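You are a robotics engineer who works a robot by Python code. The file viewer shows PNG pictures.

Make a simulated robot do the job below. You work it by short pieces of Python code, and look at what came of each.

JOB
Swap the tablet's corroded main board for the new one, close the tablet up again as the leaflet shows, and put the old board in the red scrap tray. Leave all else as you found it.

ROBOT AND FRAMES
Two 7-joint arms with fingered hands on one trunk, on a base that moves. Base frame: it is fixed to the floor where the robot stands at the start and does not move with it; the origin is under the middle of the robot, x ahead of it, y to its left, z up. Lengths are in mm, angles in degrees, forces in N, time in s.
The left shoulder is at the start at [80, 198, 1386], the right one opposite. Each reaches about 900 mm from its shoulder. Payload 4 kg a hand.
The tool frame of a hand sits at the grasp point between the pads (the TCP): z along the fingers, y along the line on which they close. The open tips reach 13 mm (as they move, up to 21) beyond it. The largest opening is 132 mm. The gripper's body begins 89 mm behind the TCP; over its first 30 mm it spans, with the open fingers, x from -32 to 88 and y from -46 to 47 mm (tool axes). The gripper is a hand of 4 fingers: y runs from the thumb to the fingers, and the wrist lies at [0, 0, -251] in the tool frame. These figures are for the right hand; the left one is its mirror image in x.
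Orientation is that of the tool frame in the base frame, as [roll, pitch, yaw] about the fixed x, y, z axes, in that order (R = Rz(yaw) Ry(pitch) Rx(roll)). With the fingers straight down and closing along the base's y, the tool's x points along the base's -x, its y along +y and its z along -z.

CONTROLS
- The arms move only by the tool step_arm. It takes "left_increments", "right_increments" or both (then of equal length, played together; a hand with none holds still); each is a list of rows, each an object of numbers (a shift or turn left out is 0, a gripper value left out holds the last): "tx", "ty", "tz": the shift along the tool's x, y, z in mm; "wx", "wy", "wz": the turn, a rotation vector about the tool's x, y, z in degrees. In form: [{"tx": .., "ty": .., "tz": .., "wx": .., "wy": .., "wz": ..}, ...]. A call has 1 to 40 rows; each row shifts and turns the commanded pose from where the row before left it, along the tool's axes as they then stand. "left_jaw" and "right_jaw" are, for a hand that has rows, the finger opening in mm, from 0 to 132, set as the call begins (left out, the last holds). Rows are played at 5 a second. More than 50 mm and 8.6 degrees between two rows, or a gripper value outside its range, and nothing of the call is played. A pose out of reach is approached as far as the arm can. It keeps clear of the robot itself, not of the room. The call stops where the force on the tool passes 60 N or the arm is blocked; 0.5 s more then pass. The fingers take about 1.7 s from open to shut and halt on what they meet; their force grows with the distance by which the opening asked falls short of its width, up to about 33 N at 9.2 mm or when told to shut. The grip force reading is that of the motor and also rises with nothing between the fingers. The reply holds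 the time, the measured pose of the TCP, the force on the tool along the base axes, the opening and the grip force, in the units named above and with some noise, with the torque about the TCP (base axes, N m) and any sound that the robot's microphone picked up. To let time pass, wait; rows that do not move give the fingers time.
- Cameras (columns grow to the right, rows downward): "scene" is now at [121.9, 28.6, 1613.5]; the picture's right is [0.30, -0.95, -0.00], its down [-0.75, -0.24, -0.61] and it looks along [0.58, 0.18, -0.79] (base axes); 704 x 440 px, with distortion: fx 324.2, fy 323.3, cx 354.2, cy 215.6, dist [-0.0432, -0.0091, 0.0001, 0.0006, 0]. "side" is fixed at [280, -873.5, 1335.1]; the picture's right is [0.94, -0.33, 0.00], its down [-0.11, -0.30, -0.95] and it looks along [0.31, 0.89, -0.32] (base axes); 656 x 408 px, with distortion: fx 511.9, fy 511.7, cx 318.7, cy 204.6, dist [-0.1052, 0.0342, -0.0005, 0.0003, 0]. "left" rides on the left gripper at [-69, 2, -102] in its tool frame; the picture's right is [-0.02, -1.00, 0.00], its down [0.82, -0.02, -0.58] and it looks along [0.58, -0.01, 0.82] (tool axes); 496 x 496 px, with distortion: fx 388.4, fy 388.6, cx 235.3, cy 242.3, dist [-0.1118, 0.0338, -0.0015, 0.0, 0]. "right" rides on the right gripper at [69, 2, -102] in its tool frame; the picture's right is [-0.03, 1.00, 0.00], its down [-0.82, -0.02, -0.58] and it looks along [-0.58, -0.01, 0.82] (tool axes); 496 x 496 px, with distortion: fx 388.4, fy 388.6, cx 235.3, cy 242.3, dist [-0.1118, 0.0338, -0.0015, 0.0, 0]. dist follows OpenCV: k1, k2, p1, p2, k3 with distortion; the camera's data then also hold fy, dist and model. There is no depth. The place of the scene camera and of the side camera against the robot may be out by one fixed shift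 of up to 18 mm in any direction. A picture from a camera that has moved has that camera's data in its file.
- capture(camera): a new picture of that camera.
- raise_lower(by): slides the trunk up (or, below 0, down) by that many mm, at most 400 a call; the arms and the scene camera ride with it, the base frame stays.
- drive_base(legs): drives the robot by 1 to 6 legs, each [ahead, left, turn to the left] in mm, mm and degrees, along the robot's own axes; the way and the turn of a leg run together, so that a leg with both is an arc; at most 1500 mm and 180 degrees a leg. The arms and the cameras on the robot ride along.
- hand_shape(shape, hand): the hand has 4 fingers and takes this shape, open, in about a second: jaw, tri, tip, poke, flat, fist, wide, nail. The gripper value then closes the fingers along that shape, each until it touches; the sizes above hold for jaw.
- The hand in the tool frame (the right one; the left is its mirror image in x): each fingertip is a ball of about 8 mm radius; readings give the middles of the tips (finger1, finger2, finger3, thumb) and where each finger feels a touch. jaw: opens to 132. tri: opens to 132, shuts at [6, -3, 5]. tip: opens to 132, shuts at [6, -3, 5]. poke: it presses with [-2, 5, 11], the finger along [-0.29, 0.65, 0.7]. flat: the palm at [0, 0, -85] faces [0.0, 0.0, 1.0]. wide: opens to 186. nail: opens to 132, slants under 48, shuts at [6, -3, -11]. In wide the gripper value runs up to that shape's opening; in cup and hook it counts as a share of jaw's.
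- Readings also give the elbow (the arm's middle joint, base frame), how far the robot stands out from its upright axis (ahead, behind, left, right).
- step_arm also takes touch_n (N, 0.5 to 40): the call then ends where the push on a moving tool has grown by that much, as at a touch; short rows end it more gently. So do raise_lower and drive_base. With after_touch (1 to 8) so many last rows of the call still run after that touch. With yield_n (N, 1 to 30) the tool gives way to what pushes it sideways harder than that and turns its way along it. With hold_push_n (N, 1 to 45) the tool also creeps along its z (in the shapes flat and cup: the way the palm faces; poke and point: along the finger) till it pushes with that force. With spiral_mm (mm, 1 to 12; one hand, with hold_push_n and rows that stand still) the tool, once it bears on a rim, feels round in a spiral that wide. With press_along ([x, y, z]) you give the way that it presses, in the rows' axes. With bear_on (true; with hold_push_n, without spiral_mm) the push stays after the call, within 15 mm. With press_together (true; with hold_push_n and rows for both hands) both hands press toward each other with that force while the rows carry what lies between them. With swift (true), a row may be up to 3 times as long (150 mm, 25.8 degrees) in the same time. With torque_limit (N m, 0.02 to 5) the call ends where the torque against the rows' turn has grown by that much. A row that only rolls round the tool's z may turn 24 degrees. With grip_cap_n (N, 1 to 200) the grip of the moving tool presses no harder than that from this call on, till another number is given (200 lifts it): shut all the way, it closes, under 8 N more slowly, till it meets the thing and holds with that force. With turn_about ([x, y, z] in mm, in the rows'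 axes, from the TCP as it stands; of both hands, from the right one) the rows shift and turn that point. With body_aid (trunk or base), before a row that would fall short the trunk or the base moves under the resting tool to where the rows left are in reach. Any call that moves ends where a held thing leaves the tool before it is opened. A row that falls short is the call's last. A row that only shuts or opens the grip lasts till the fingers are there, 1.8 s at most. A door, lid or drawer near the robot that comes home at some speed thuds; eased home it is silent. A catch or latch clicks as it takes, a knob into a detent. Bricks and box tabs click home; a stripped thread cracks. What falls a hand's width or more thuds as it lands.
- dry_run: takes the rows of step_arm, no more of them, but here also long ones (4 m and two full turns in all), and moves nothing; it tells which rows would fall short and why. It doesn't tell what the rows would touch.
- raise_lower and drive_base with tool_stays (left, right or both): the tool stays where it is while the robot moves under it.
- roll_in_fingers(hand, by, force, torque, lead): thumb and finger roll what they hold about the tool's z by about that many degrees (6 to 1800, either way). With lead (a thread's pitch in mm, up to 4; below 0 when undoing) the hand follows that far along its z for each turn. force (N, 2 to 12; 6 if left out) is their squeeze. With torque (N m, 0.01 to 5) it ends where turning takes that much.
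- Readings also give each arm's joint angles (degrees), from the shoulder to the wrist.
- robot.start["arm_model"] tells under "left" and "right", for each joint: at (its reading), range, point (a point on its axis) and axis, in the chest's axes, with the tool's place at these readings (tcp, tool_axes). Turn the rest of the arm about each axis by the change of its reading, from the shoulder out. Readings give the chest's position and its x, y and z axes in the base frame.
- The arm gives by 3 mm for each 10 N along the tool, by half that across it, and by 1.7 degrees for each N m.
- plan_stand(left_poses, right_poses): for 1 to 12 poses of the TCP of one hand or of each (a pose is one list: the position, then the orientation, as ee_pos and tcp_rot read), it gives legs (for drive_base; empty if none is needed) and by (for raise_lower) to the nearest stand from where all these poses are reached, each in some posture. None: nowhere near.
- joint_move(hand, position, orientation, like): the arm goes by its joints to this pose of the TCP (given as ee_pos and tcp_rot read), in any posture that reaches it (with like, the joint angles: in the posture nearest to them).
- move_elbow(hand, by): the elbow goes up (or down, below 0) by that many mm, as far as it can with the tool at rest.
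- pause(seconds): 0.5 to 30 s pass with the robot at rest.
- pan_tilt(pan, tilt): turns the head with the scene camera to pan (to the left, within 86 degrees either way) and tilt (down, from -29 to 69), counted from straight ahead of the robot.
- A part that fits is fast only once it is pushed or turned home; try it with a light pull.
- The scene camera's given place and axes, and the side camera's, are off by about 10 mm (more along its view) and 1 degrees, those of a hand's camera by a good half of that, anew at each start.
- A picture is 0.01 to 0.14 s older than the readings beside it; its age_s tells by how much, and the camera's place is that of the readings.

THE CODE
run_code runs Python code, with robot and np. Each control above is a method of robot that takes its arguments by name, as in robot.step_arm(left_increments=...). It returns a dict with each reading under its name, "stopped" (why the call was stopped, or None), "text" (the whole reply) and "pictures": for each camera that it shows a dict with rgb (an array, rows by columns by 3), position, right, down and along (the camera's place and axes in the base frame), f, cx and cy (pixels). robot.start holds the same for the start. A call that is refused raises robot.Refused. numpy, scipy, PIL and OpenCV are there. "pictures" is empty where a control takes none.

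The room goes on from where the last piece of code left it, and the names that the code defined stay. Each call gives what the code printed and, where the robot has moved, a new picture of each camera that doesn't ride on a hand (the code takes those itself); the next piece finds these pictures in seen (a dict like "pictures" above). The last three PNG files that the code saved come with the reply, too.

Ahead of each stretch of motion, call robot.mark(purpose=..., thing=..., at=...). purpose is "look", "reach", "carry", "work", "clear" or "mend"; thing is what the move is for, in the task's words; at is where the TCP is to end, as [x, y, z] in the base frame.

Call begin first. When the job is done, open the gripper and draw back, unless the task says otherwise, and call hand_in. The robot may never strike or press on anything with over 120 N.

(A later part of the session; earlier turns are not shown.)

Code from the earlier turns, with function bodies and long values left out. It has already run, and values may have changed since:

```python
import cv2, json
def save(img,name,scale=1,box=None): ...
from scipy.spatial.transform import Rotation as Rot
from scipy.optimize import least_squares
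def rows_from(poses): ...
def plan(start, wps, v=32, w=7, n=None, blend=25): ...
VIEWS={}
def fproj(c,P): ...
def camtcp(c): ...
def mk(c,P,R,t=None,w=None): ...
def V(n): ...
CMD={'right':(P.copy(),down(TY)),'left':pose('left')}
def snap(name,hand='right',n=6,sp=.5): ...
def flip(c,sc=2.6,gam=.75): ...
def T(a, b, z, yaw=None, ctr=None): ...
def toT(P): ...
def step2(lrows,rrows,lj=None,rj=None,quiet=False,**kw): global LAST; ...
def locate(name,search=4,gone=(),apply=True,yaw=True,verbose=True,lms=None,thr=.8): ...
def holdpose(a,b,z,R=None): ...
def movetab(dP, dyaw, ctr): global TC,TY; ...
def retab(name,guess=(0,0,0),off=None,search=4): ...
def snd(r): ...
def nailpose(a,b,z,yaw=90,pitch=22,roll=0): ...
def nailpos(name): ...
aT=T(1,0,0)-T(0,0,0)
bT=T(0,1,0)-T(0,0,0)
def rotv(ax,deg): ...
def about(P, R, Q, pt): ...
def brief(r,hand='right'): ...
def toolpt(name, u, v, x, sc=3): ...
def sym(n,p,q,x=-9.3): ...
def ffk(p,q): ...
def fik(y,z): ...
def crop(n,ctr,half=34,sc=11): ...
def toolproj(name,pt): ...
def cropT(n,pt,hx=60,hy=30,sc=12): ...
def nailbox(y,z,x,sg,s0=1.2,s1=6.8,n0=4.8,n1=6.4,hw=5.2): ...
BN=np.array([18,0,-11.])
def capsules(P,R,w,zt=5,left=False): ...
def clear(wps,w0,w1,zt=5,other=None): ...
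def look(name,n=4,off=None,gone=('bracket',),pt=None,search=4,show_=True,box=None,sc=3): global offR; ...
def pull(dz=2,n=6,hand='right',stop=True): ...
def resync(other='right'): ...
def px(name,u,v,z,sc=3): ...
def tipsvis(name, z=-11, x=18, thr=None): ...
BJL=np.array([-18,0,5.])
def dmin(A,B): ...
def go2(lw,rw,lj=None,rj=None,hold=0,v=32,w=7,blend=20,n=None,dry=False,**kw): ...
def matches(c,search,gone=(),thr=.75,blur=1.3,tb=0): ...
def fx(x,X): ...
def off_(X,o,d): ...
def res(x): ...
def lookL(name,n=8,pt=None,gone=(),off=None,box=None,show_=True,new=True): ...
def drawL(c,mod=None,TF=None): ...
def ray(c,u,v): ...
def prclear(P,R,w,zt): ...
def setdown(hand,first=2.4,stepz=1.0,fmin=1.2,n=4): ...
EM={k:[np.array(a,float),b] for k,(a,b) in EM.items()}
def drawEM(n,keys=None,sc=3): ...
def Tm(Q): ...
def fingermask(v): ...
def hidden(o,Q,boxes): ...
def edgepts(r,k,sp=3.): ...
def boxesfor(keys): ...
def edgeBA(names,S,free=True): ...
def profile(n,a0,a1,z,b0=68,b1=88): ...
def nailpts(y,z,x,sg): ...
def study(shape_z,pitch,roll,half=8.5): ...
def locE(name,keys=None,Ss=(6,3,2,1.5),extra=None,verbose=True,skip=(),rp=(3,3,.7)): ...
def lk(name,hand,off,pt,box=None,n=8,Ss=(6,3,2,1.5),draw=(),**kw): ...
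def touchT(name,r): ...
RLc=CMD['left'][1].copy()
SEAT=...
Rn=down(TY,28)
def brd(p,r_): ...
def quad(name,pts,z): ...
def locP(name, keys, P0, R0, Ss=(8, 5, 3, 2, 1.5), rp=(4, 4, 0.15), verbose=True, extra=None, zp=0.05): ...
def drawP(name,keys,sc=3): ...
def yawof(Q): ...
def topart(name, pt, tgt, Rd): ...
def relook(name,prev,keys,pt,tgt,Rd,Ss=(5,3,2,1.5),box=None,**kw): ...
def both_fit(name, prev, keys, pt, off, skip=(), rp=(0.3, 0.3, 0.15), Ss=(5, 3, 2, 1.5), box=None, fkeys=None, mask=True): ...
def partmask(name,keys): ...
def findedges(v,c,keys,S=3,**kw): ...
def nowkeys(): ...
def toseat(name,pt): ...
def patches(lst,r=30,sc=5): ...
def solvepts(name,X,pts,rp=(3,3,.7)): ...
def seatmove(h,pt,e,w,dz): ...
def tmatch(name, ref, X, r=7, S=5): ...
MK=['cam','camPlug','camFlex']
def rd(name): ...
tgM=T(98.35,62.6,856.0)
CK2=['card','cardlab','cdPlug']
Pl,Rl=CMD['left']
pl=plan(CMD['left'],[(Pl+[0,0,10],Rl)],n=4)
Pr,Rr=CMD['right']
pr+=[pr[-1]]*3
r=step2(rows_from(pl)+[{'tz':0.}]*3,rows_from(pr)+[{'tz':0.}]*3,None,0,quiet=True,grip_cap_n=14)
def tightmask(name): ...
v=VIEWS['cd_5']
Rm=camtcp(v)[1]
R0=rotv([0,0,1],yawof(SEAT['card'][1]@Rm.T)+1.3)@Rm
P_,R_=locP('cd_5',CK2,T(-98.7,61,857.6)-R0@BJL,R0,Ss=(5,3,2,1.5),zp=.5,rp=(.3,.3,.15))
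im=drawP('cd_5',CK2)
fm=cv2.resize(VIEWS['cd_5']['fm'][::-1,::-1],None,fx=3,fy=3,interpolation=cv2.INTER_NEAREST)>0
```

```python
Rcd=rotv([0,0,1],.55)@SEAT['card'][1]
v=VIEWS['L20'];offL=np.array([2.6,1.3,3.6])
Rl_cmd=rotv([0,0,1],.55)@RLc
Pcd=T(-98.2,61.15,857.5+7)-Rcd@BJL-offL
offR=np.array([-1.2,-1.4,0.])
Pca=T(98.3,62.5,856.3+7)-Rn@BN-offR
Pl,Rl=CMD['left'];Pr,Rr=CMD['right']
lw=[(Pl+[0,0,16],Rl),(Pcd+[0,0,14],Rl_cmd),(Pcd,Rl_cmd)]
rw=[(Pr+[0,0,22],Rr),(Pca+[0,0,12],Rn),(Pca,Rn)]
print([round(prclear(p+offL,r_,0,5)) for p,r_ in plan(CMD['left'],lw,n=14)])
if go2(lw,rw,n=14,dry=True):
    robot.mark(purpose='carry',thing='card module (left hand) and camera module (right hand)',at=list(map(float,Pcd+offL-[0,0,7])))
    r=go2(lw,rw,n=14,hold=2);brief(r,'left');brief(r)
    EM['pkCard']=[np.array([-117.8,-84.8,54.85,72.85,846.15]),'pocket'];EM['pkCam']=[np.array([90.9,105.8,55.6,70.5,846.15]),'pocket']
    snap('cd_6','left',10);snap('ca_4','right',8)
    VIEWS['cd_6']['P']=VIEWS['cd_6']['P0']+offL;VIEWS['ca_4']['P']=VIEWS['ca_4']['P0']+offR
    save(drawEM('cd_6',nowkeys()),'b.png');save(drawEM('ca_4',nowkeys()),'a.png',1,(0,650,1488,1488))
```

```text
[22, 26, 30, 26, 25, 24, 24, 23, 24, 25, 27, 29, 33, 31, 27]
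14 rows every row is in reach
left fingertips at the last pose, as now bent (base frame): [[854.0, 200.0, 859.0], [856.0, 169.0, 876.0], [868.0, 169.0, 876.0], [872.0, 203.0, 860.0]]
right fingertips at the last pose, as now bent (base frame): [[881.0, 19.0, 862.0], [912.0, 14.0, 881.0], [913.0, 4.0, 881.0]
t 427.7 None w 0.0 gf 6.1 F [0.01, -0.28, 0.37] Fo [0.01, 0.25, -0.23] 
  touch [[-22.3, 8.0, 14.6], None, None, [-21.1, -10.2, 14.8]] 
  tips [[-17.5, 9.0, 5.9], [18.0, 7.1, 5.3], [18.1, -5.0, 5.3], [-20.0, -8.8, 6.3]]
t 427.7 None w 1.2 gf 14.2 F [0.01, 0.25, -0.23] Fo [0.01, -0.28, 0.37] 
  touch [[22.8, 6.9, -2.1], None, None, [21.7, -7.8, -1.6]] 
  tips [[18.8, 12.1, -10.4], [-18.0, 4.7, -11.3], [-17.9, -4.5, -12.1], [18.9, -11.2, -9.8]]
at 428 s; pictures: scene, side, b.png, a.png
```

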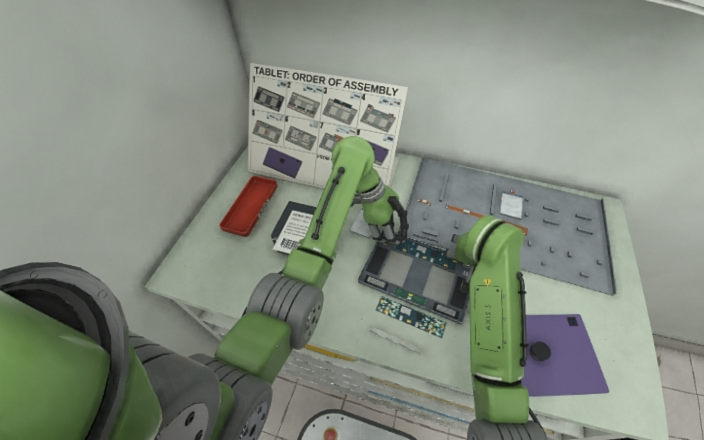

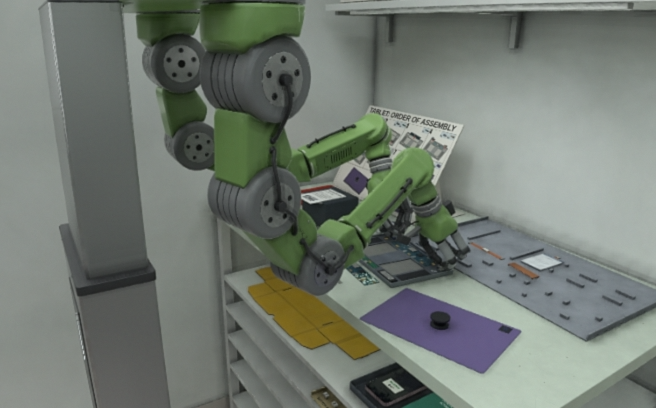

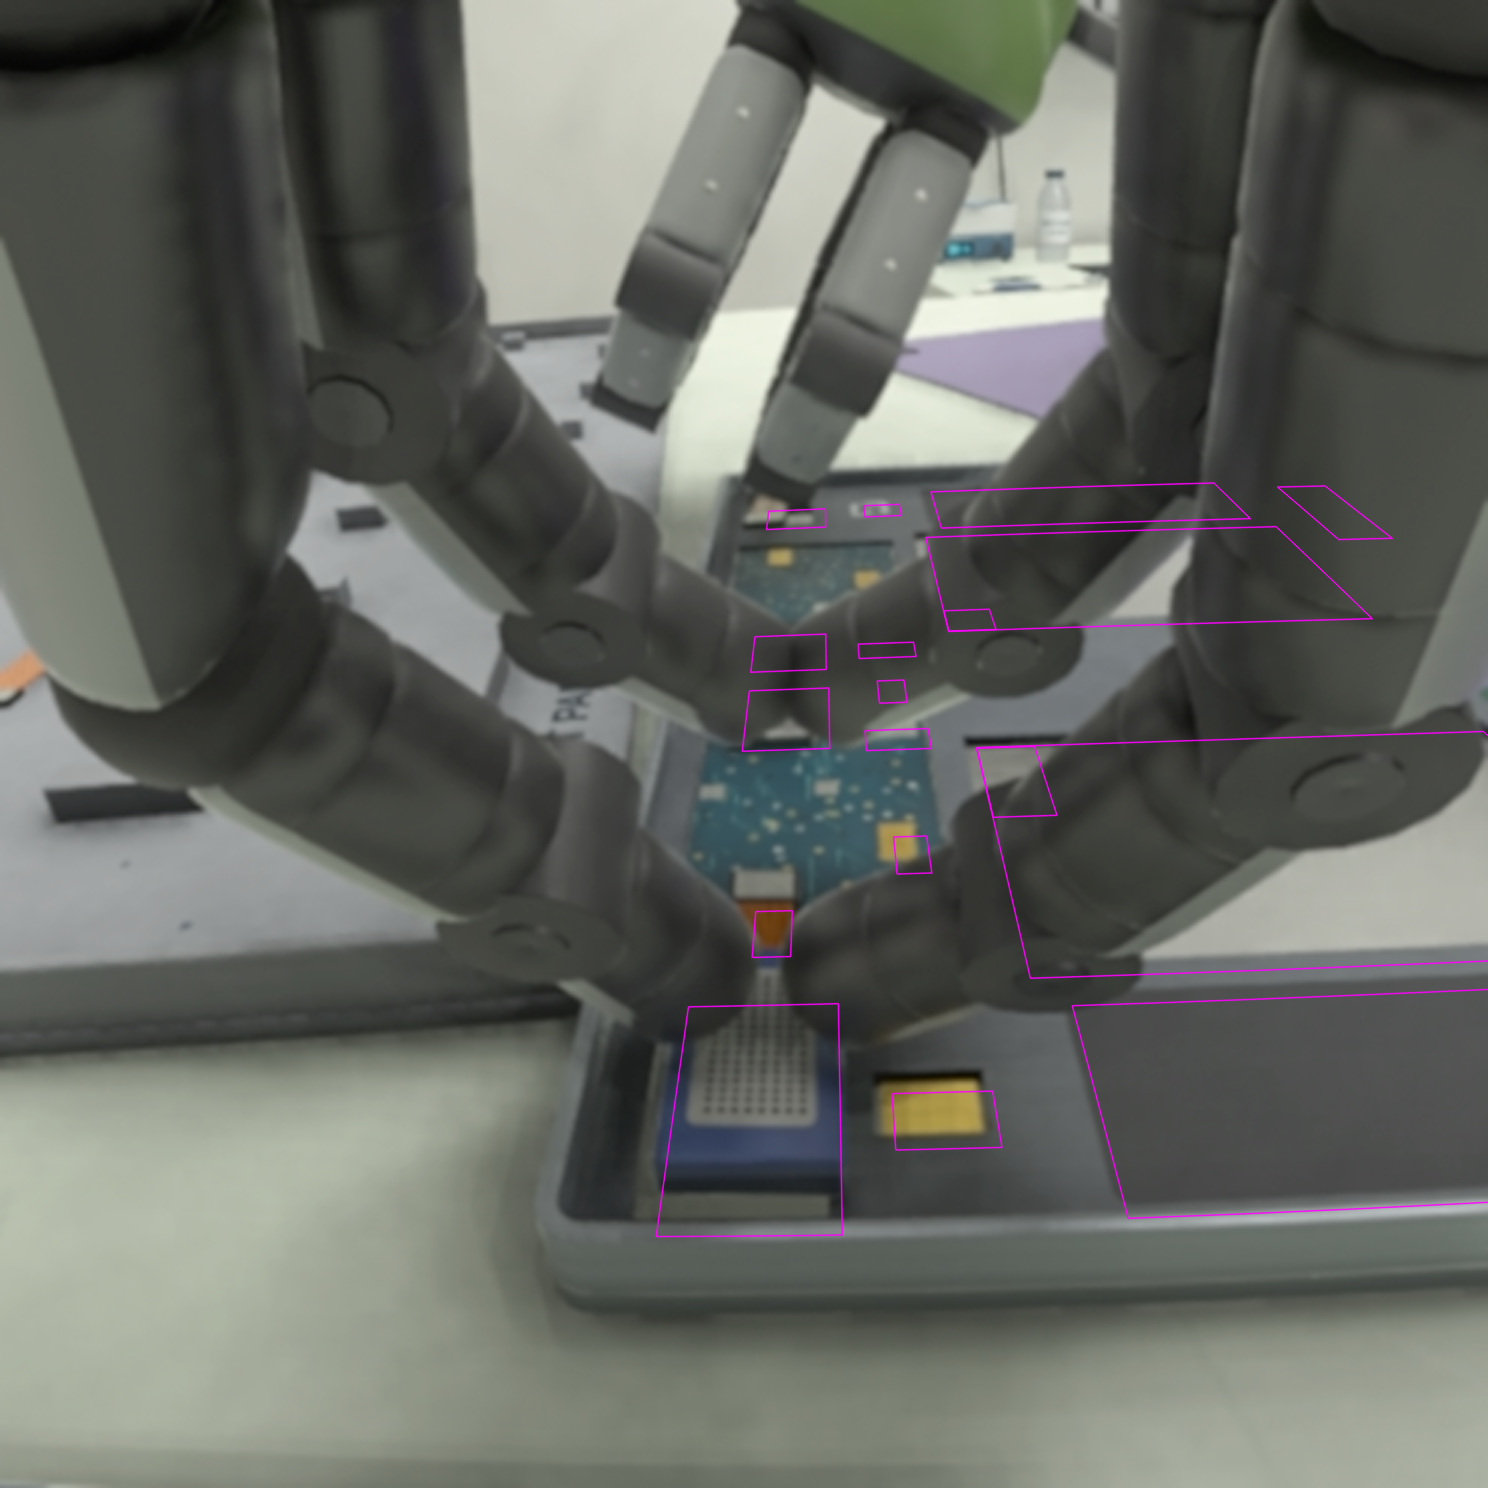

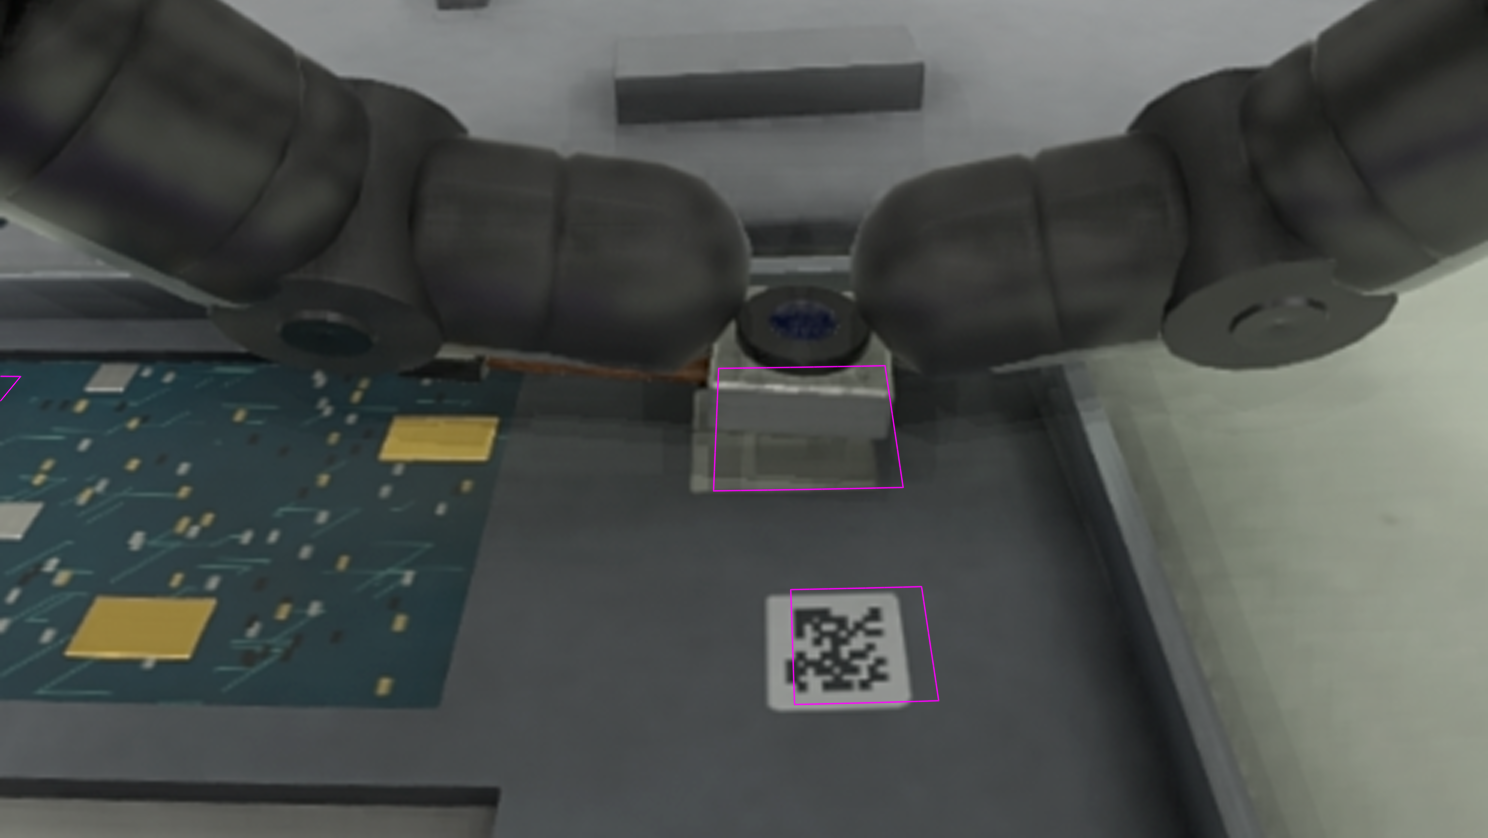

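```python
v=VIEWS['cd_6'];v['Pp'],v['Rp']=T(-98.2,61.15,857.5)-Rcd@BJL,Rcd
v['P']=v['P0']+offL-1.8*bT+[0,0,-2.5];v['R']=camtcp(v)[1]
exL=partmask('cd_6',['card']);exL[495-520//3:,:]=True
locE('cd_6',Ss=(6,4,3,2,1.5),extra=exL,skip=('pkCard','pkCam'));print(np.round(toT(v['P']+v['R']@BJL),2),'reading',np.round(toT(rd('cd_6')+v['R']@BJL),2))
for nm in('L17','L19','L20'):print(nm,np.round(toT(VIEWS[nm]['P']+VIEWS[nm]['R']@BJL)-toT(rd(nm)+VIEWS[nm]['R']@BJL),2))
save(drawEM('cd_6',nowkeys()),'b.png',1.4,(400,650,1488,1400))
pc1=[(782,1245),(914,1242),(929,1356),(786,1360),(518,1438),(460,1356),(627,775),(930,760)]
XC=np.array([px('c1',u_,v_,z) for (u_,v_),z in zip(pc1,[846.3]*4+[846.15]*2+[844.6]*2)])
v=VIEWS['ca_4'];v['P']=v['P0']+offR+1.8*aT
solvepts('ca_4',XC,tmatch('ca_4','c1',XC,S=6));print(np.round(toT(v['P']+v['R']@BN),2))
save(np.vstack([flip(VIEWS[n_],3)[880:1150,350:1000] for n_ in('c3','c4','ca_3','ca_4')]),'a.png',1.5)
```

```text
locE cd_6 n 26 inl 25 med 0.15 vis-cmd [0.98 1.21 1.44] rot [ 0.02 -0.01 -0.29] sd [0.06 0.33 0.36 0.16]
[-98.21  59.69 862.32] reading [-96.73  58.47 859.86]
L17 [-1.46  0.87  1.48]
L19 [-2.14  1.78  1.65]
L20 [-1.66  0.89  1.19]
   match 1.00 [ 0.  -1.5]   match 1.00 [-0.5 -1.5]   match 1.00 [-0.75 -2.  ]   match 1.00 [ 0. -2.]   match 1.00 [ 1.25 -2.75]   match 0.99 [ 1.75 -2.25]   match 0.98 [ 0.75 -0.25]   match 0.99 [-0.25  0.  ]
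res [ 0.06 -0.02 -0.01  0.05  0.07 -0.06 -0.01 -0.15  0.07  0.02 -0.21  0.02
 -0.13  0.2   0.19  0.06] vis-cmd [-0.18 -3.19 -0.53] [ 0.02 -0.09 -0.07]
[100.15  63.37 862.75]
at 428 s; pictures: b.png, a.png
```

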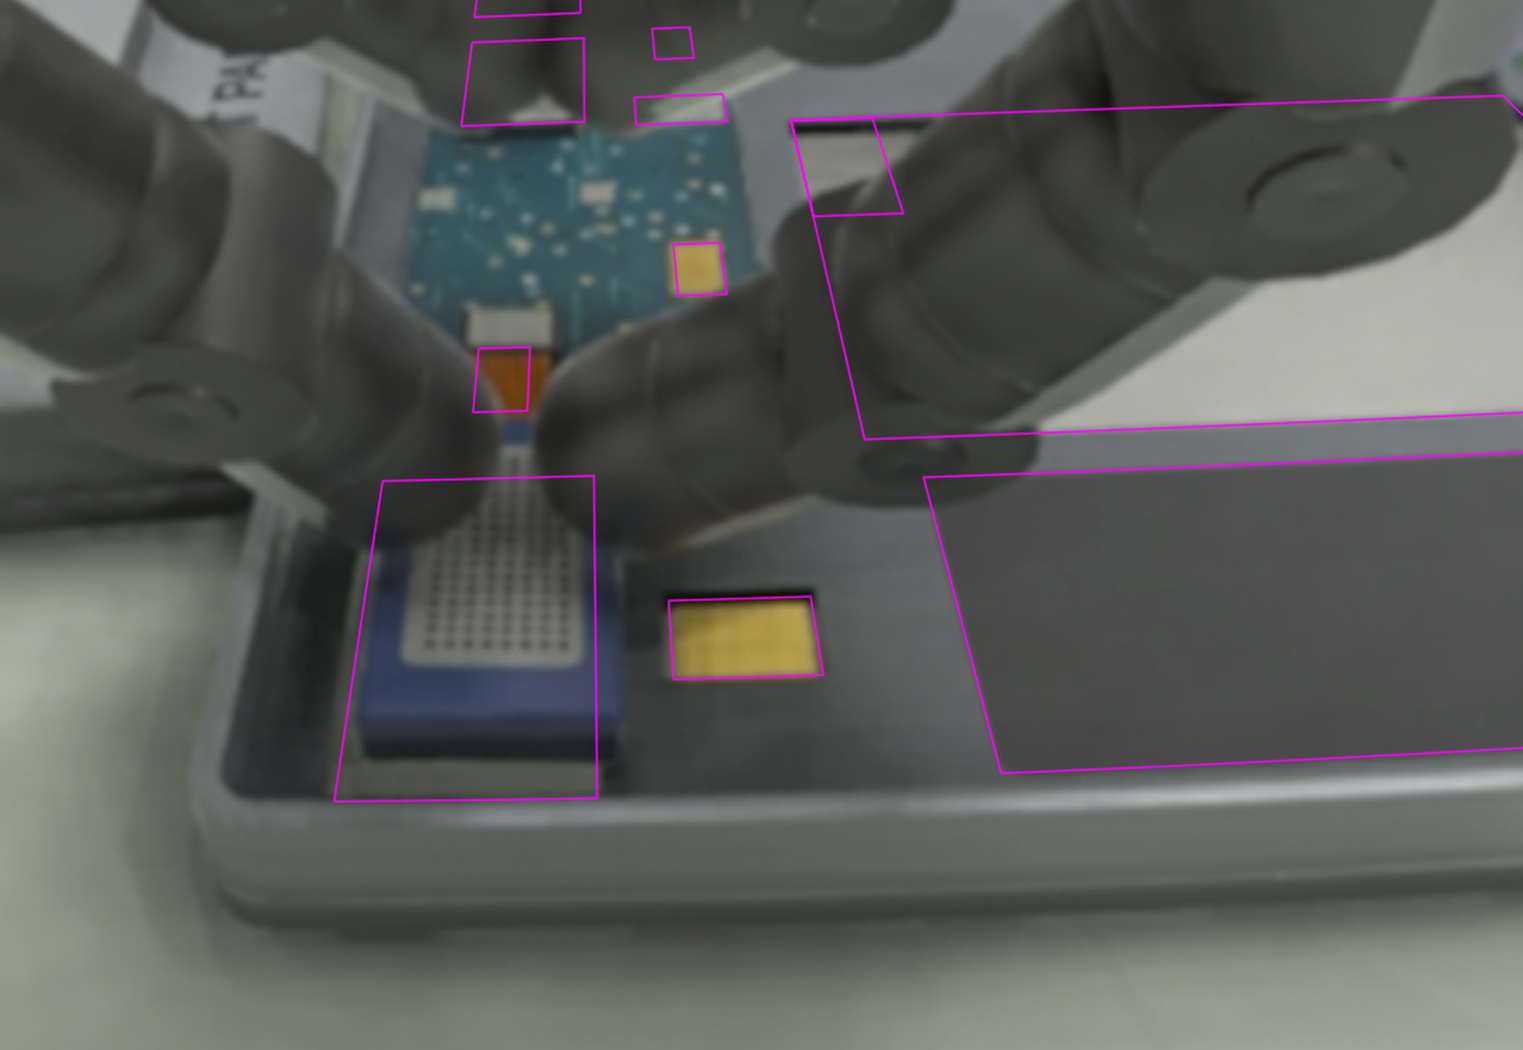

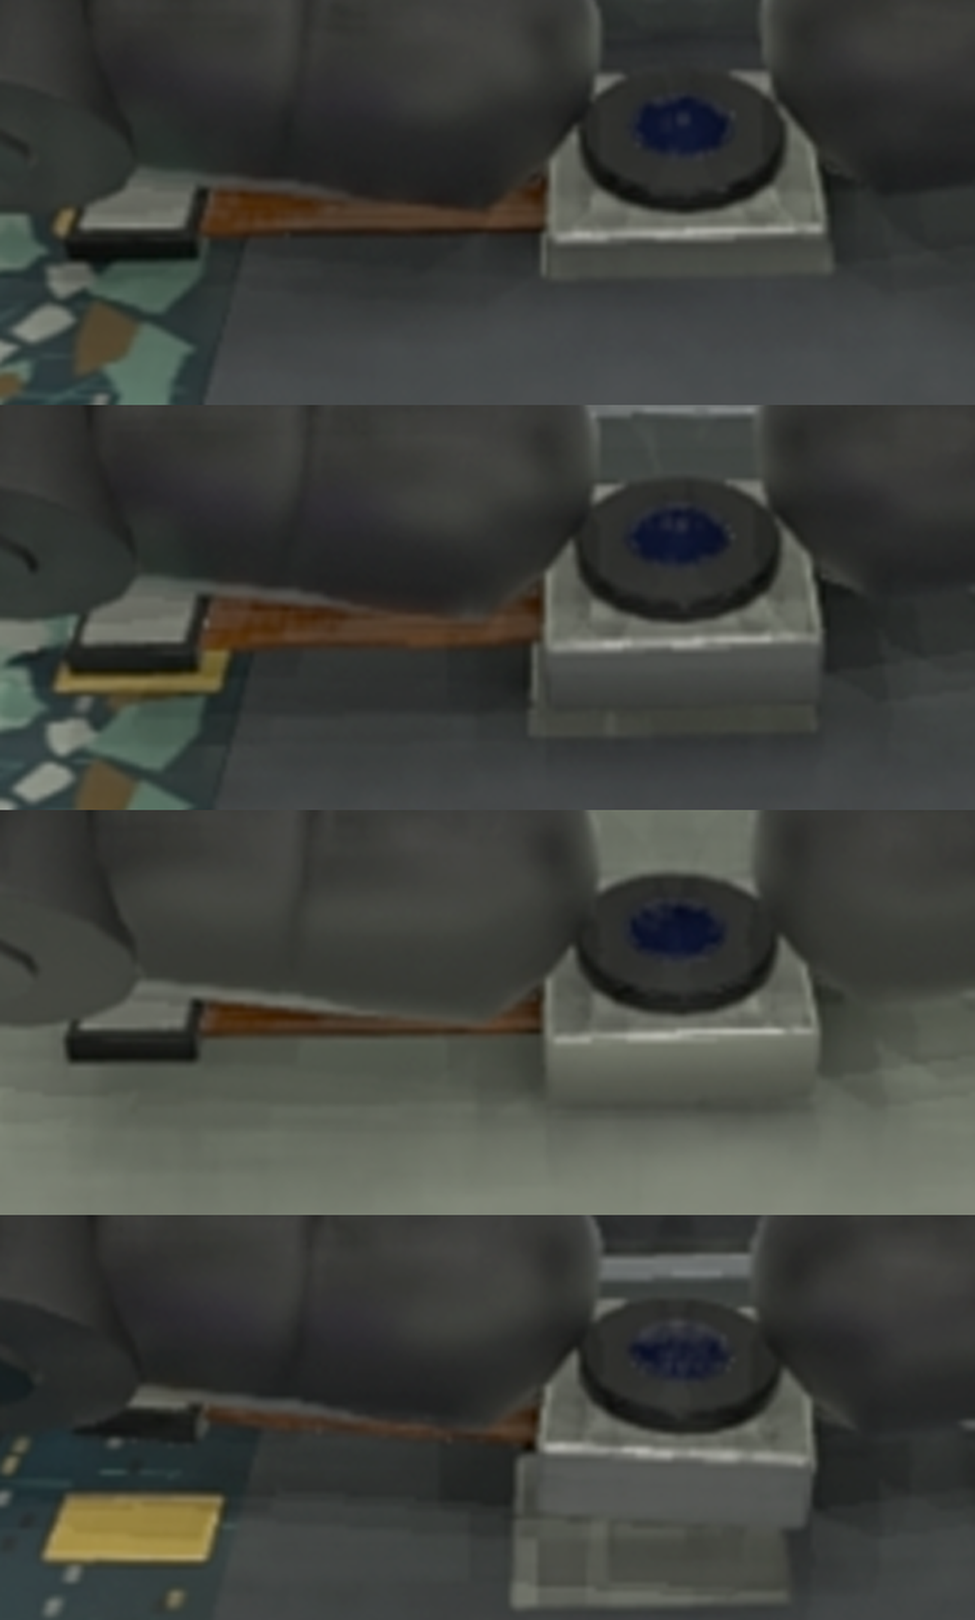

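```python
def partpts(name,X,pts,P0,R0,pt,rp=(.15,.15,.02),pp=(.1,.1,1.)):
    v=VIEWS[name];p=np.array([(495-((u_+.5)/3-.5),495-((v_+.5)/3-.5)) for u_,v_ in pts])
    def po(x):
        P,R=about(P0,R0,Rot.from_rotvec(np.radians(x[3:])).as_matrix(),pt);return P+x[:3],R
    r=least_squares(lambda x:np.r_[(fproj(mk(v,*po(x)),X)-p).ravel(),x[:3]*pp,x[3:]*rp],np.zeros(6));v['Pp'],v['Rp']=po(r.x)
    print('res',np.round(r.fun[:2*len(p)],2),'rel',np.round(toT(v['Pp']+v['Rp']@pt),2),'rot a,b,z',np.round([r.x[3:]@aT,r.x[3:]@bT,r.x[5]],2))
pm=[(715,1042),(901,1035),(805,963),(483,1053),(485,1038)]
XM=np.array([px('c3',u_,v_,z) for (u_,v_),z in zip(pm,(848.48,848.48,849.6,845.2,846.5))]);print(np.round([toT(x) for x in XM],1))
pm4=[(711,1039),(891,1045),(803,971),(481,1031),(487,1019)]
save(patches([('c3',pm),('ca_4',pm4)],r=26,sc=5),'a.png')
partpts('ca_4',XM,pm4,SEAT['cam'][0]+[0,0,.4],SEAT['cam'][1],BN);toseat('ca_4',BN)
save(np.hstack([flip(dict(VIEWS[n_],hand='right'),3,.65)[820:1240,620:900] for n_ in('L19','L20','cd_5','cd_6')]),'b.png',1.4)
```

```text
[[ 91.3  55.9 848.5]
 [105.2  56.3 848.5]
 [ 98.3  64.  849.6]
 [ 72.9  58.7 845.2]
 [ 73.2  59.  846.5]]
res [ 0.55  0.25 -0.44 -0.3  -0.28  0.45 -0.4  -0.55  0.54  0.36] rel [ 98.02  61.18 857.33] rot a,b,z [ 1.57 -3.32  2.91]
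  to seat: a -2.13 b -2.20 z -5.42 about a 1.51 b -3.21 yaw 2.94
at 428 s; pictures: a.png, b.png
```

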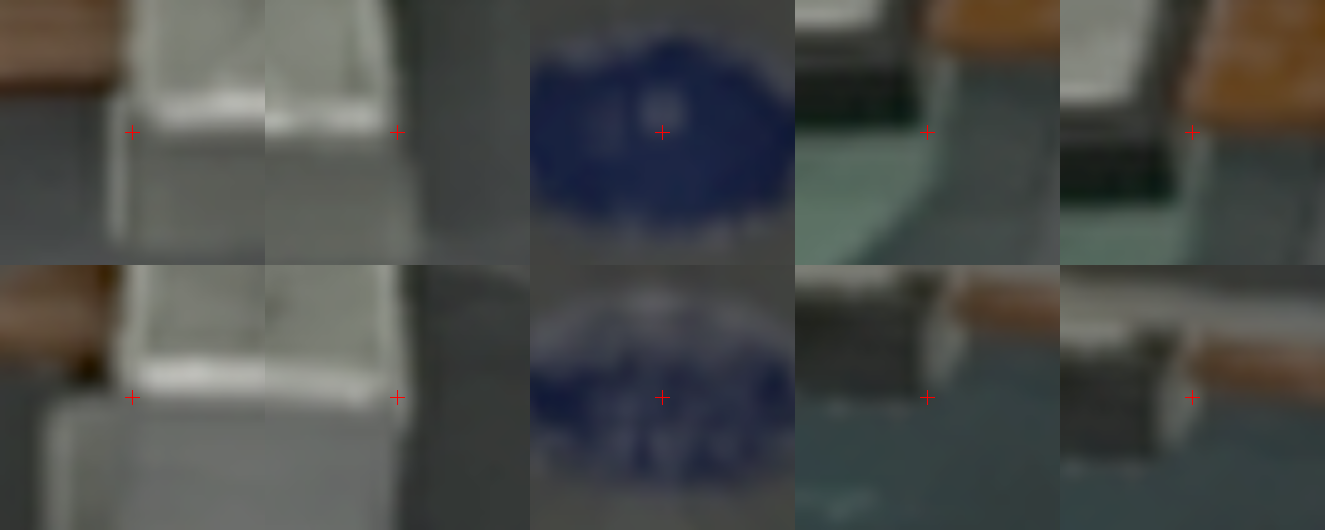

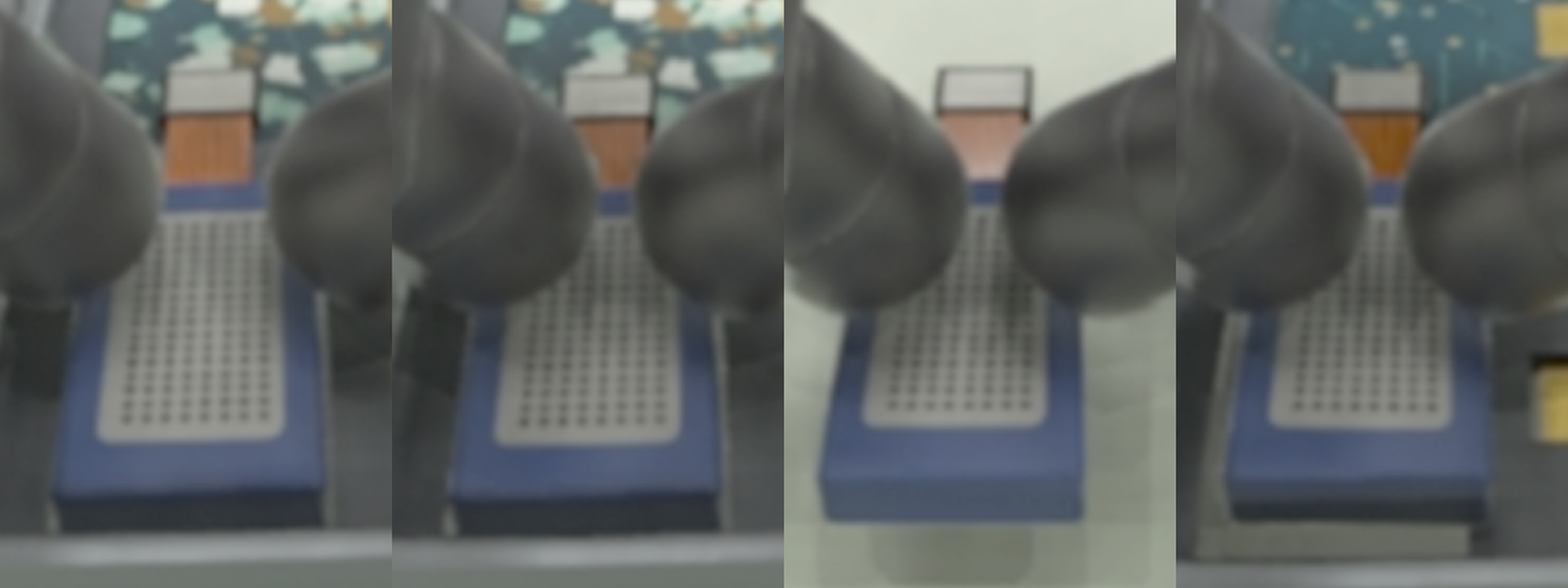

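```python
pcd=[(620+(567-392)/1.4,820+77/1.4),(620+(650-392)/1.4,820+76/1.4),(620+(496-392)/1.4,820+446/1.4),(620+(682-392)/1.4,820+441/1.4),(620+(612-392)/1.4,820+216/1.4)]
XD=np.array([px('L20',u_,v_,z) for (u_,v_),z in zip(pcd,(847,847,848.7,848.7,848.7))])
pc6=[(620+(1337-1176)/1.4,820+70/1.4),(620+(1421-1176)/1.4,820+69/1.4),(620+(1270-1176)/1.4,820+428/1.4),(620+(1452-1176)/1.4,820+426/1.4),(620+(1385-1176)/1.4,820+208/1.4)]
partpts('cd_6',XD,pc6,*SEAT['card'],BJL,rp=(.3,.3,.02),pp=(.1,.1,.7));toseat('cd_6',BJL)
snap('cd_6b','left',24);VIEWS['cd_6b']['P'],VIEWS['cd_6b']['R']=VIEWS['cd_6']['P'],VIEWS['cd_6']['R']
im=flip(dict(VIEWS['cd_6b'],hand='right'),3,.6)
c=V('cd_6b')
def topx(c,X):return (495-fproj(c,X)+.5)*3-.5
v=VIEWS['ca_4']
def held(v,X):return v['P']+(v['R']@v['Rp'].T@(np.atleast_2d(X)-v['Pp']).T).T
plug=np.array([T(66.4,58.6,847),T(66.4,67.7,847),T(73.2,67.7,847),T(73.2,58.6,847)])
big=cv2.resize(im[440:600,700:920],None,fx=6,fy=6,interpolation=cv2.INTER_CUBIC)
q=topx(c,held(v,plug));cv2.polylines(big,[np.round((q-[700,440]+.5)*6-.5).astype(np.int32)],True,(255,0,255),1)
q=topx(c,np.array([T(65,60.8,845),T(65,65.8,845),T(74.3,65.8,845),T(74.3,60.8,845)]));cv2.polylines(big,[np.round((q-[700,440]+.5)*6-.5).astype(np.int32)],True,(255,0,255),1)
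save(big,'b.png')
```

```text
res [-0.34 -0.    0.09 -0.22  0.16 -0.29 -0.26  0.07  0.34  0.49] rel [-98.93  61.81 857.93] rot a,b,z [-1.11 -0.25 -0.45]
  to seat: a -0.73 b 2.12 z -4.39 about a -1.43 b -0.13 yaw -0.65
at 428 s; pictures: b.png
```

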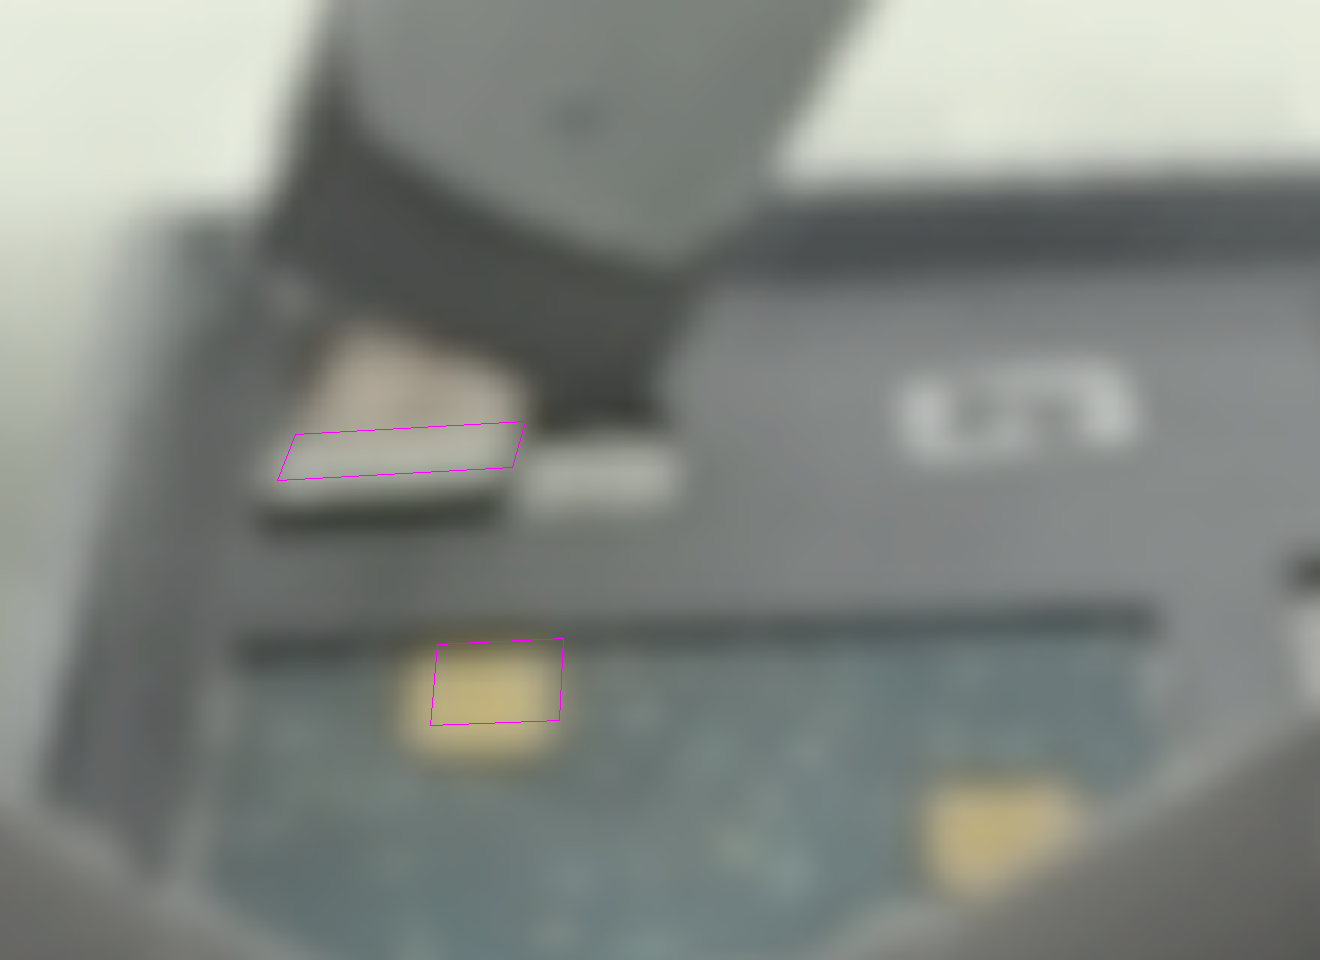

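```python
eL,wL=toseat('cd_6',BJL);eR,wR=toseat('ca_4',BN)
offL=VIEWS['cd_6']['P']-VIEWS['cd_6']['P0'];offR=VIEWS['ca_4']['P']-VIEWS['ca_4']['P0']
wL2=np.array([0,0,wL[2]]);wR2=wR-0.5*(wR@aT)*aT
r=go2([seatmove('left',BJL,eL,wL2,2.7)],[seatmove('right',BN,eR,wR2,2.7)],n=4,hold=2);brief(r,'left');brief(r)
def heldpts(name,prev,X,pt,S=4,r=7,**kw):
    v=VIEWS[name];pv=VIEWS[prev];kp=[(x['P'],x['R']) for x in(v,pv)]
    v['P'],v['R']=pv['Pp'],pv['Rp'];pv['P'],pv['R']=pv['Pp'],pv['Rp']
    try:pts=tmatch(name,prev,X,r=r,S=S)
    finally:(v['P'],v['R']),(pv['P'],pv['R'])=kp
    partpts(name,X,pts,pv['Pp'],pv['Rp'],pt,**kw);return pts
snap('cd_7','left',12);v=VIEWS['cd_7'];v['P']=v['P0']+offL
heldpts('cd_7','cd_6',XD[:4],BJL,r=6,rp=(.5,.5,.05),pp=(.1,.1,1))
exL=partmask('cd_7',['card']);exL[495-520//3:,:]=True
locE('cd_7',Ss=(5,3,2,1.5),extra=exL,skip=('pkCard','pkCam'));eL,wL=toseat('cd_7',BJL)
save(drawEM('cd_7',nowkeys()),'b.png',1.5,(450,750,1150,1350))
snap('ca_5','right',8);v=VIEWS['ca_5'];v['P']=v['P0']+offR
heldpts('ca_5','ca_4',XM[:4],BN,r=5,rp=(.3,.3,.05))
solvepts('ca_5',XC,tmatch('ca_5','c1',XC,S=6));eR,wR=toseat('ca_5',BN)
save(drawEM('ca_5',nowkeys()),'a.png',1.8,(300,850,1100,1250))
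```

```text
to seat: a -0.73 b 2.12 z -4.39 about a -1.43 b -0.13 yaw -0.65
  to seat: a -2.13 b -2.20 z -5.42 about a 1.51 b -3.21 yaw 2.94
t 429.4 None w 0.0 gf 14.0 F [-0.44, 0.03, 2.58] Fo [0.4, -0.27, 0.03] 
  touch [[-20.4, 7.1, 14.6], None, None, [-21.1, -11.2, 14.9]] 
  tips [[-17.5, 9.0, 5.9], [18.3, 6.4, 4.4], [18.6, -4.4, 4.6], [-20.0, -8.8, 6.3]]
t 429.4 None w 1.0 gf 14.3 F [0.4, -0.27, 0.03] Fo [-0.44, 0.03, 2.58] 
  touch [[24.0, 6.9, -2.1], None, None, [21.2, -6.6, -2.0]] 
  tips [[18.0, 12.0, -9.0], [-18.0, 4.7, -11.3], [-17.9, -4.5, -12.1], [18.9, -11.2, -9.8]]
   match 0.96 [-0.25  4.  ]   match 0.90 [-0.75  3.75]   match 1.00 [ 1.25 -2.5 ]   match 0.99 [ 1.25 -2.25]
res [-0.13 -0.35  0.2  -0.17 -0.01  0.41 -0.04 -0.11] rel [-97.93  61.59 857.51] rot a,b,z [0.39 3.06 0.79]
locE cd_7 n 25 inl 23 med 0.16 vis-cmd [ 0.12 -0.88 -0.02] rot [-0.03  0.02  0.15] sd [0.06 0.3  0.32 0.16]
  to seat: a -1.03 b 0.97 z -1.60 about a -1.02 b 3.08 yaw 0.21
   match 0.86 [ 0.5 -0.5]   match 0.96 [0.25 1.  ]   match 0.90 [0. 0.]   match 0.61 [-1.  -3.5]
res [-0.22 -0.26 -0.09  0.08  0.26 -0.06  0.06  0.25] rel [ 98.44  61.09 857.34] rot a,b,z [0.54 2.51 0.4 ]
   match 1.00 [-1.25  4.  ]   match 1.00 [-1.  4.]   match 1.00 [-0.75  4.75]   match 1.00 [-1.5   4.75]   match 0.99 [-2.5   5.25]   match 0.99 [-2.5  4.5]   match 0.99 [-1.25  0.75]   match 0.99 [-0.5  1. ]
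res [-0.04 -0.1   0.18 -0.09 -0.1   0.    0.1  -0.   -0.04 -0.02 -0.12  0.08
  0.07  0.25 -0.01 -0.01] vis-cmd [-1.29 -3.01 -0.53] [ 0.04 -0.08  0.06]
  to seat: a 0.76 b 1.01 z -2.79 about a 1.56 b 2.22 yaw 0.59
at 429 s; pictures: scene, side, b.png, a.png
```

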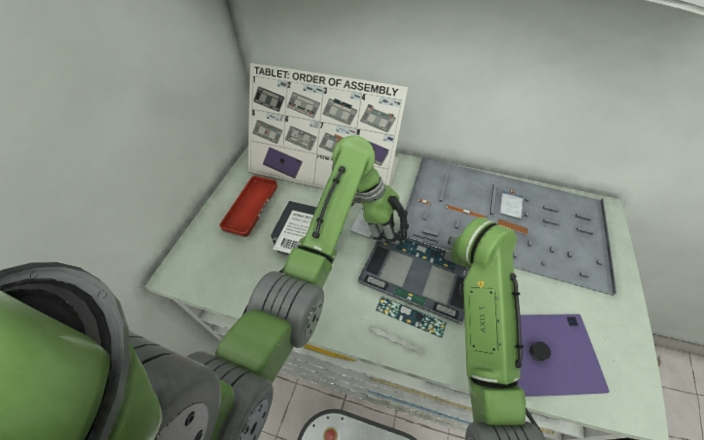

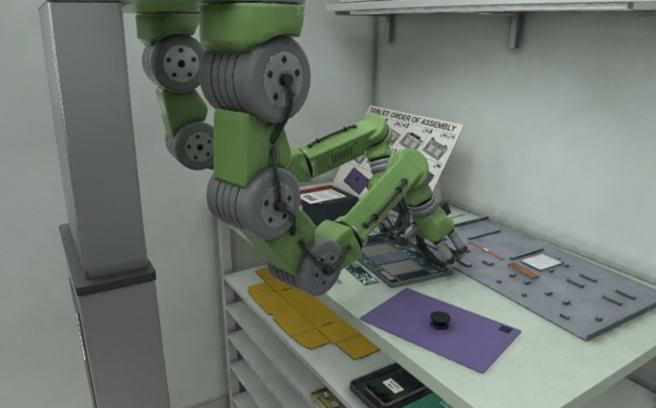

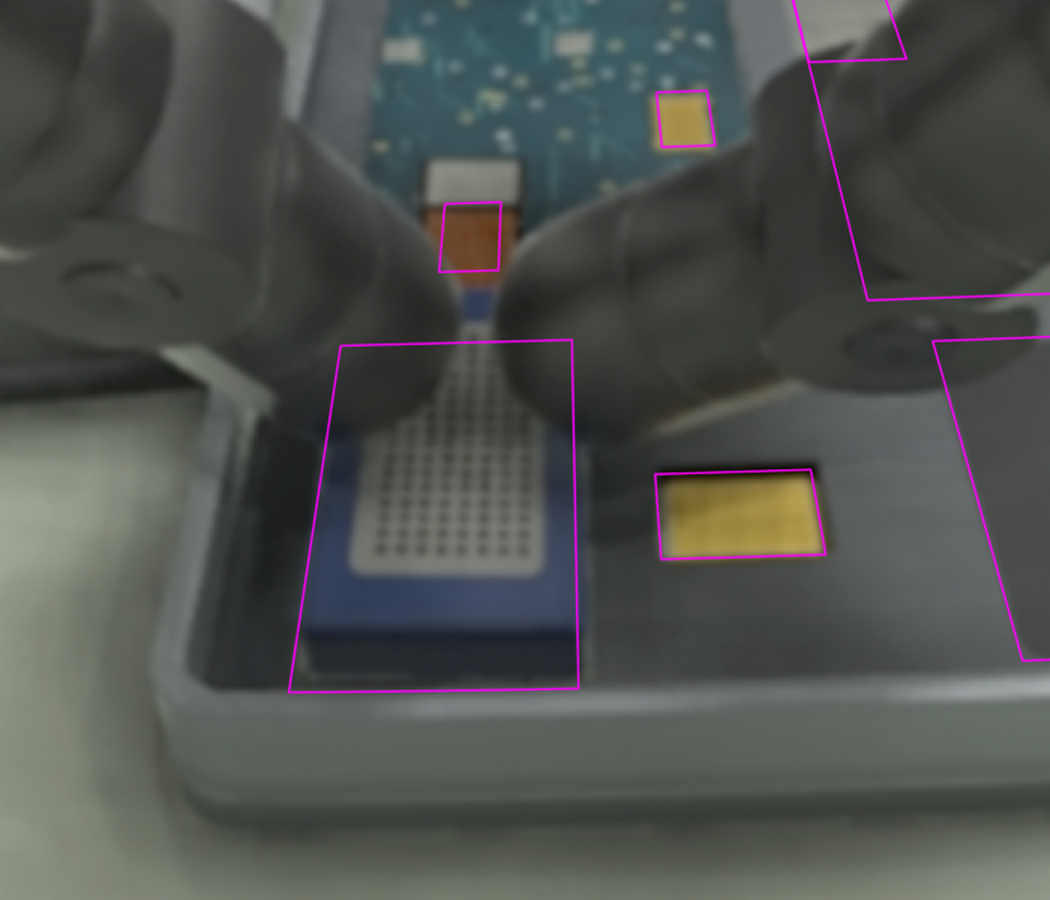

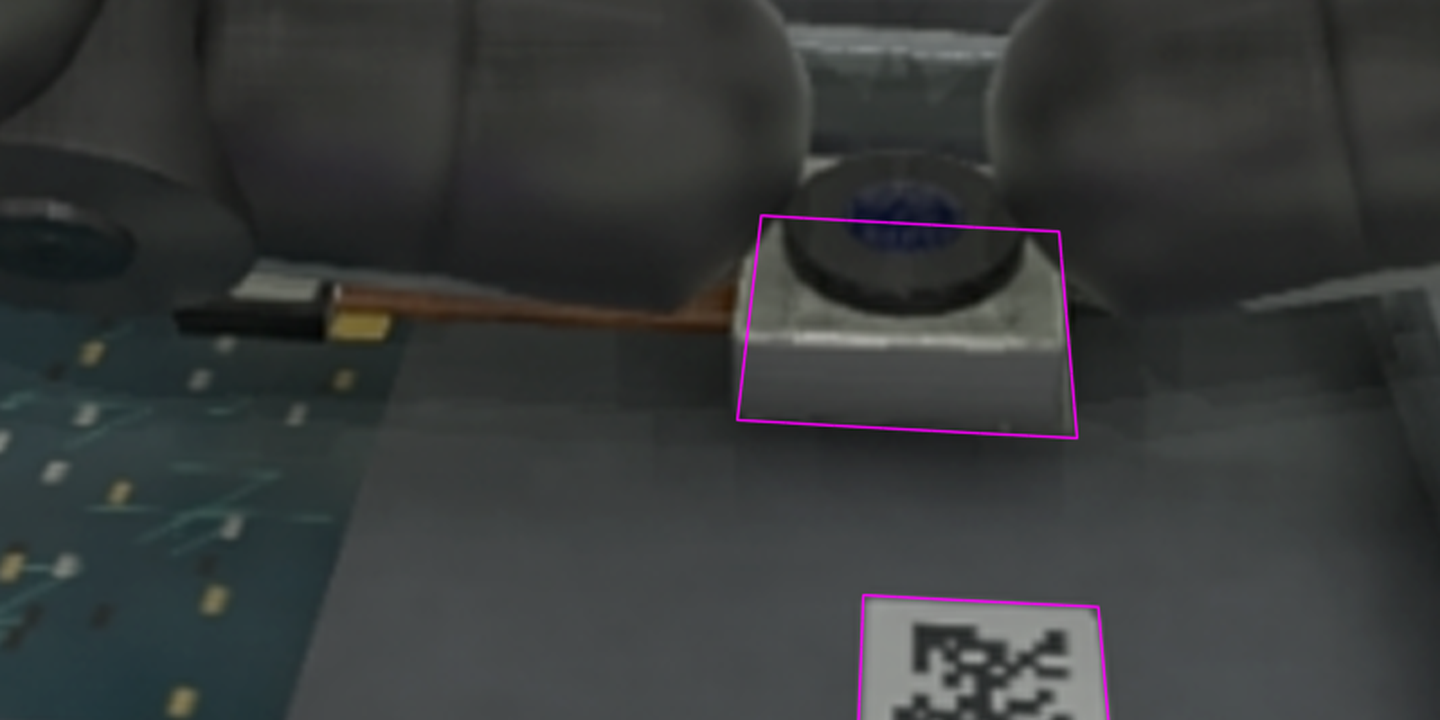

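```python
offL=VIEWS['cd_7']['P']-VIEWS['cd_7']['P0'];offR=VIEWS['ca_5']['P']-VIEWS['ca_5']['P0']
Pl,Rl=CMD['left'];dl=-1.0*aT+0.6*bT
pl=[(Pl,Rl),(Pl+dl+[0,0,.4],Rl),(Pl+dl+[0,0,0],Rl),(Pl+dl+[0,0,-1],Rl),(Pl+dl+[0,0,-2],Rl)]
P1,R1=seatmove('right',BN,eR-0.2*bT,1.2*bT+[0,0,.5],2.8)
pr=[CMD['right'],(P1,R1),(P1+[0,0,-.6],R1),(P1+[0,0,-1.9],R1),(P1+[0,0,-3.2],R1)]
r=step2(rows_from(pl)+[{'tz':0.}]*3,rows_from(pr)+[{'tz':0.}]*3,None,None,quiet=True);brief(r,'left');brief(r)
def chkcard(name,prev):
    global offL
    snap(name,'left',12);v=VIEWS[name];v['P']=v['P0']+offL
    heldpts(name,prev,XD[:4],BJL,r=6,S=6,rp=(.5,.5,.05),pp=(.1,.1,1))
    exL=partmask(name,['card']);exL[495-520//3:,:]=True
    locE(name,Ss=(6,4,3,2,1.5),extra=exL,skip=('pkCard','pkCam'));offL=v['P']-v['P0']
    save(drawEM(name,[k for k in nowkeys() if k not in('pkCard',)]+['card','cdPlug']),'b.png',1.5,(450,750,1150,1350));return toseat(name,BJL)
def chkcam(name,prev):
    global offR
    snap(name,'right',8);v=VIEWS[name];v['P']=v['P0']+offR
    heldpts(name,prev,XM[:4],BN,r=5,S=5,rp=(.3,.3,.05))
    solvepts(name,XC,tmatch(name,'c1',XC,S=8));offR=v['P']-v['P0']
    save(drawEM(name,['qr','cam','camPlug']),'a.png',1.8,(300,850,1100,1250));return toseat(name,BN)
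eL,wL=chkcard('cd_8','cd_7');eR,wR=chkcam('ca_6','ca_5')
```

```text
t 431.2 None w 0.0 gf 13.9 F [-3.33, -1.38, 4.65] Fo [0.67, -0.57, 1.93] 
  touch [[-22.1, 6.4, 13.9], None, None, [-20.8, -10.5, 15.2]] 
  tips [[-17.5, 9.0, 5.9], [18.3, 6.4, 4.4], [18.6, -4.4, 4.6], [-20.0, -8.8, 6.3]]
  >> heard: snap
t 431.2 None w 0.8 gf 14.4 F [0.67, -0.57, 1.93] Fo [-3.33, -1.38, 4.65] 
  touch [[21.3, 6.7, -1.9], None, None, [21.3, -7.3, -2.1]] 
  tips [[18.0, 12.0, -9.0], [-18.0, 4.7, -11.3], [-17.9, -4.5, -12.1], [17.4, -11.1, -9.9]]
  >> heard: snap
   match 0.99 [-0.25 -4.75]   match 0.94 [-0.25 -4.25]   match 1.00 [0.25 2.25]   match 1.00 [0. 3.]
res [-0.06  0.43  0.14  0.13 -0.17  0.03  0.11 -0.37] rel [-98.9   61.46 857.83] rot a,b,z [ 0.63 -3.58 -0.05]
locE cd_8 n 24 inl 24 med 0.14 vis-cmd [ 0.06 -1.06  0.43] rot [-0.02  0.03  0.25] sd [0.05 0.29 0.31 0.16]
  to seat: a -1.15 b 0.39 z 0.23 about a -0.28 b -0.61 yaw -0.08
   match 0.85 [-0.25  1.25]   match 0.98 [0. 4.]   match 0.66 [-1.75  4.75]   match 0.70 [-2.   2.5]
res [-0.32  1.27 -0.38 -0.52  1.   -0.7  -0.27 -0.24] rel [ 98.56  61.02 856.64] rot a,b,z [-3.22  1.84  0.95]
   match 1.00 [ 0.25 -4.  ]   match 1.00 [ 0.25 -4.  ]   match 1.00 [ 0.25 -4.25]   match 1.00 [ 0.25 -4.25]   match 0.97 [ 0.  -4.5]   match 0.99 [ 0.   -4.25]   match 0.99 [-0.25 -2.75]   match 0.99 [-0.25 -2.25]
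res [-0.09 -0.01 -0.02 -0.02  0.08 -0.08 -0.02 -0.06  0.02  0.08 -0.06  0.03
  0.05  0.28  0.1  -0.15] vis-cmd [-0.99 -2.95  0.33] [ 0.06 -0.04  0.07]
  to seat: a 0.07 b -0.17 z -1.02 about a -2.08 b 2.88 yaw 0.76
at 431 s; pictures: scene, side, b.png, a.png
```

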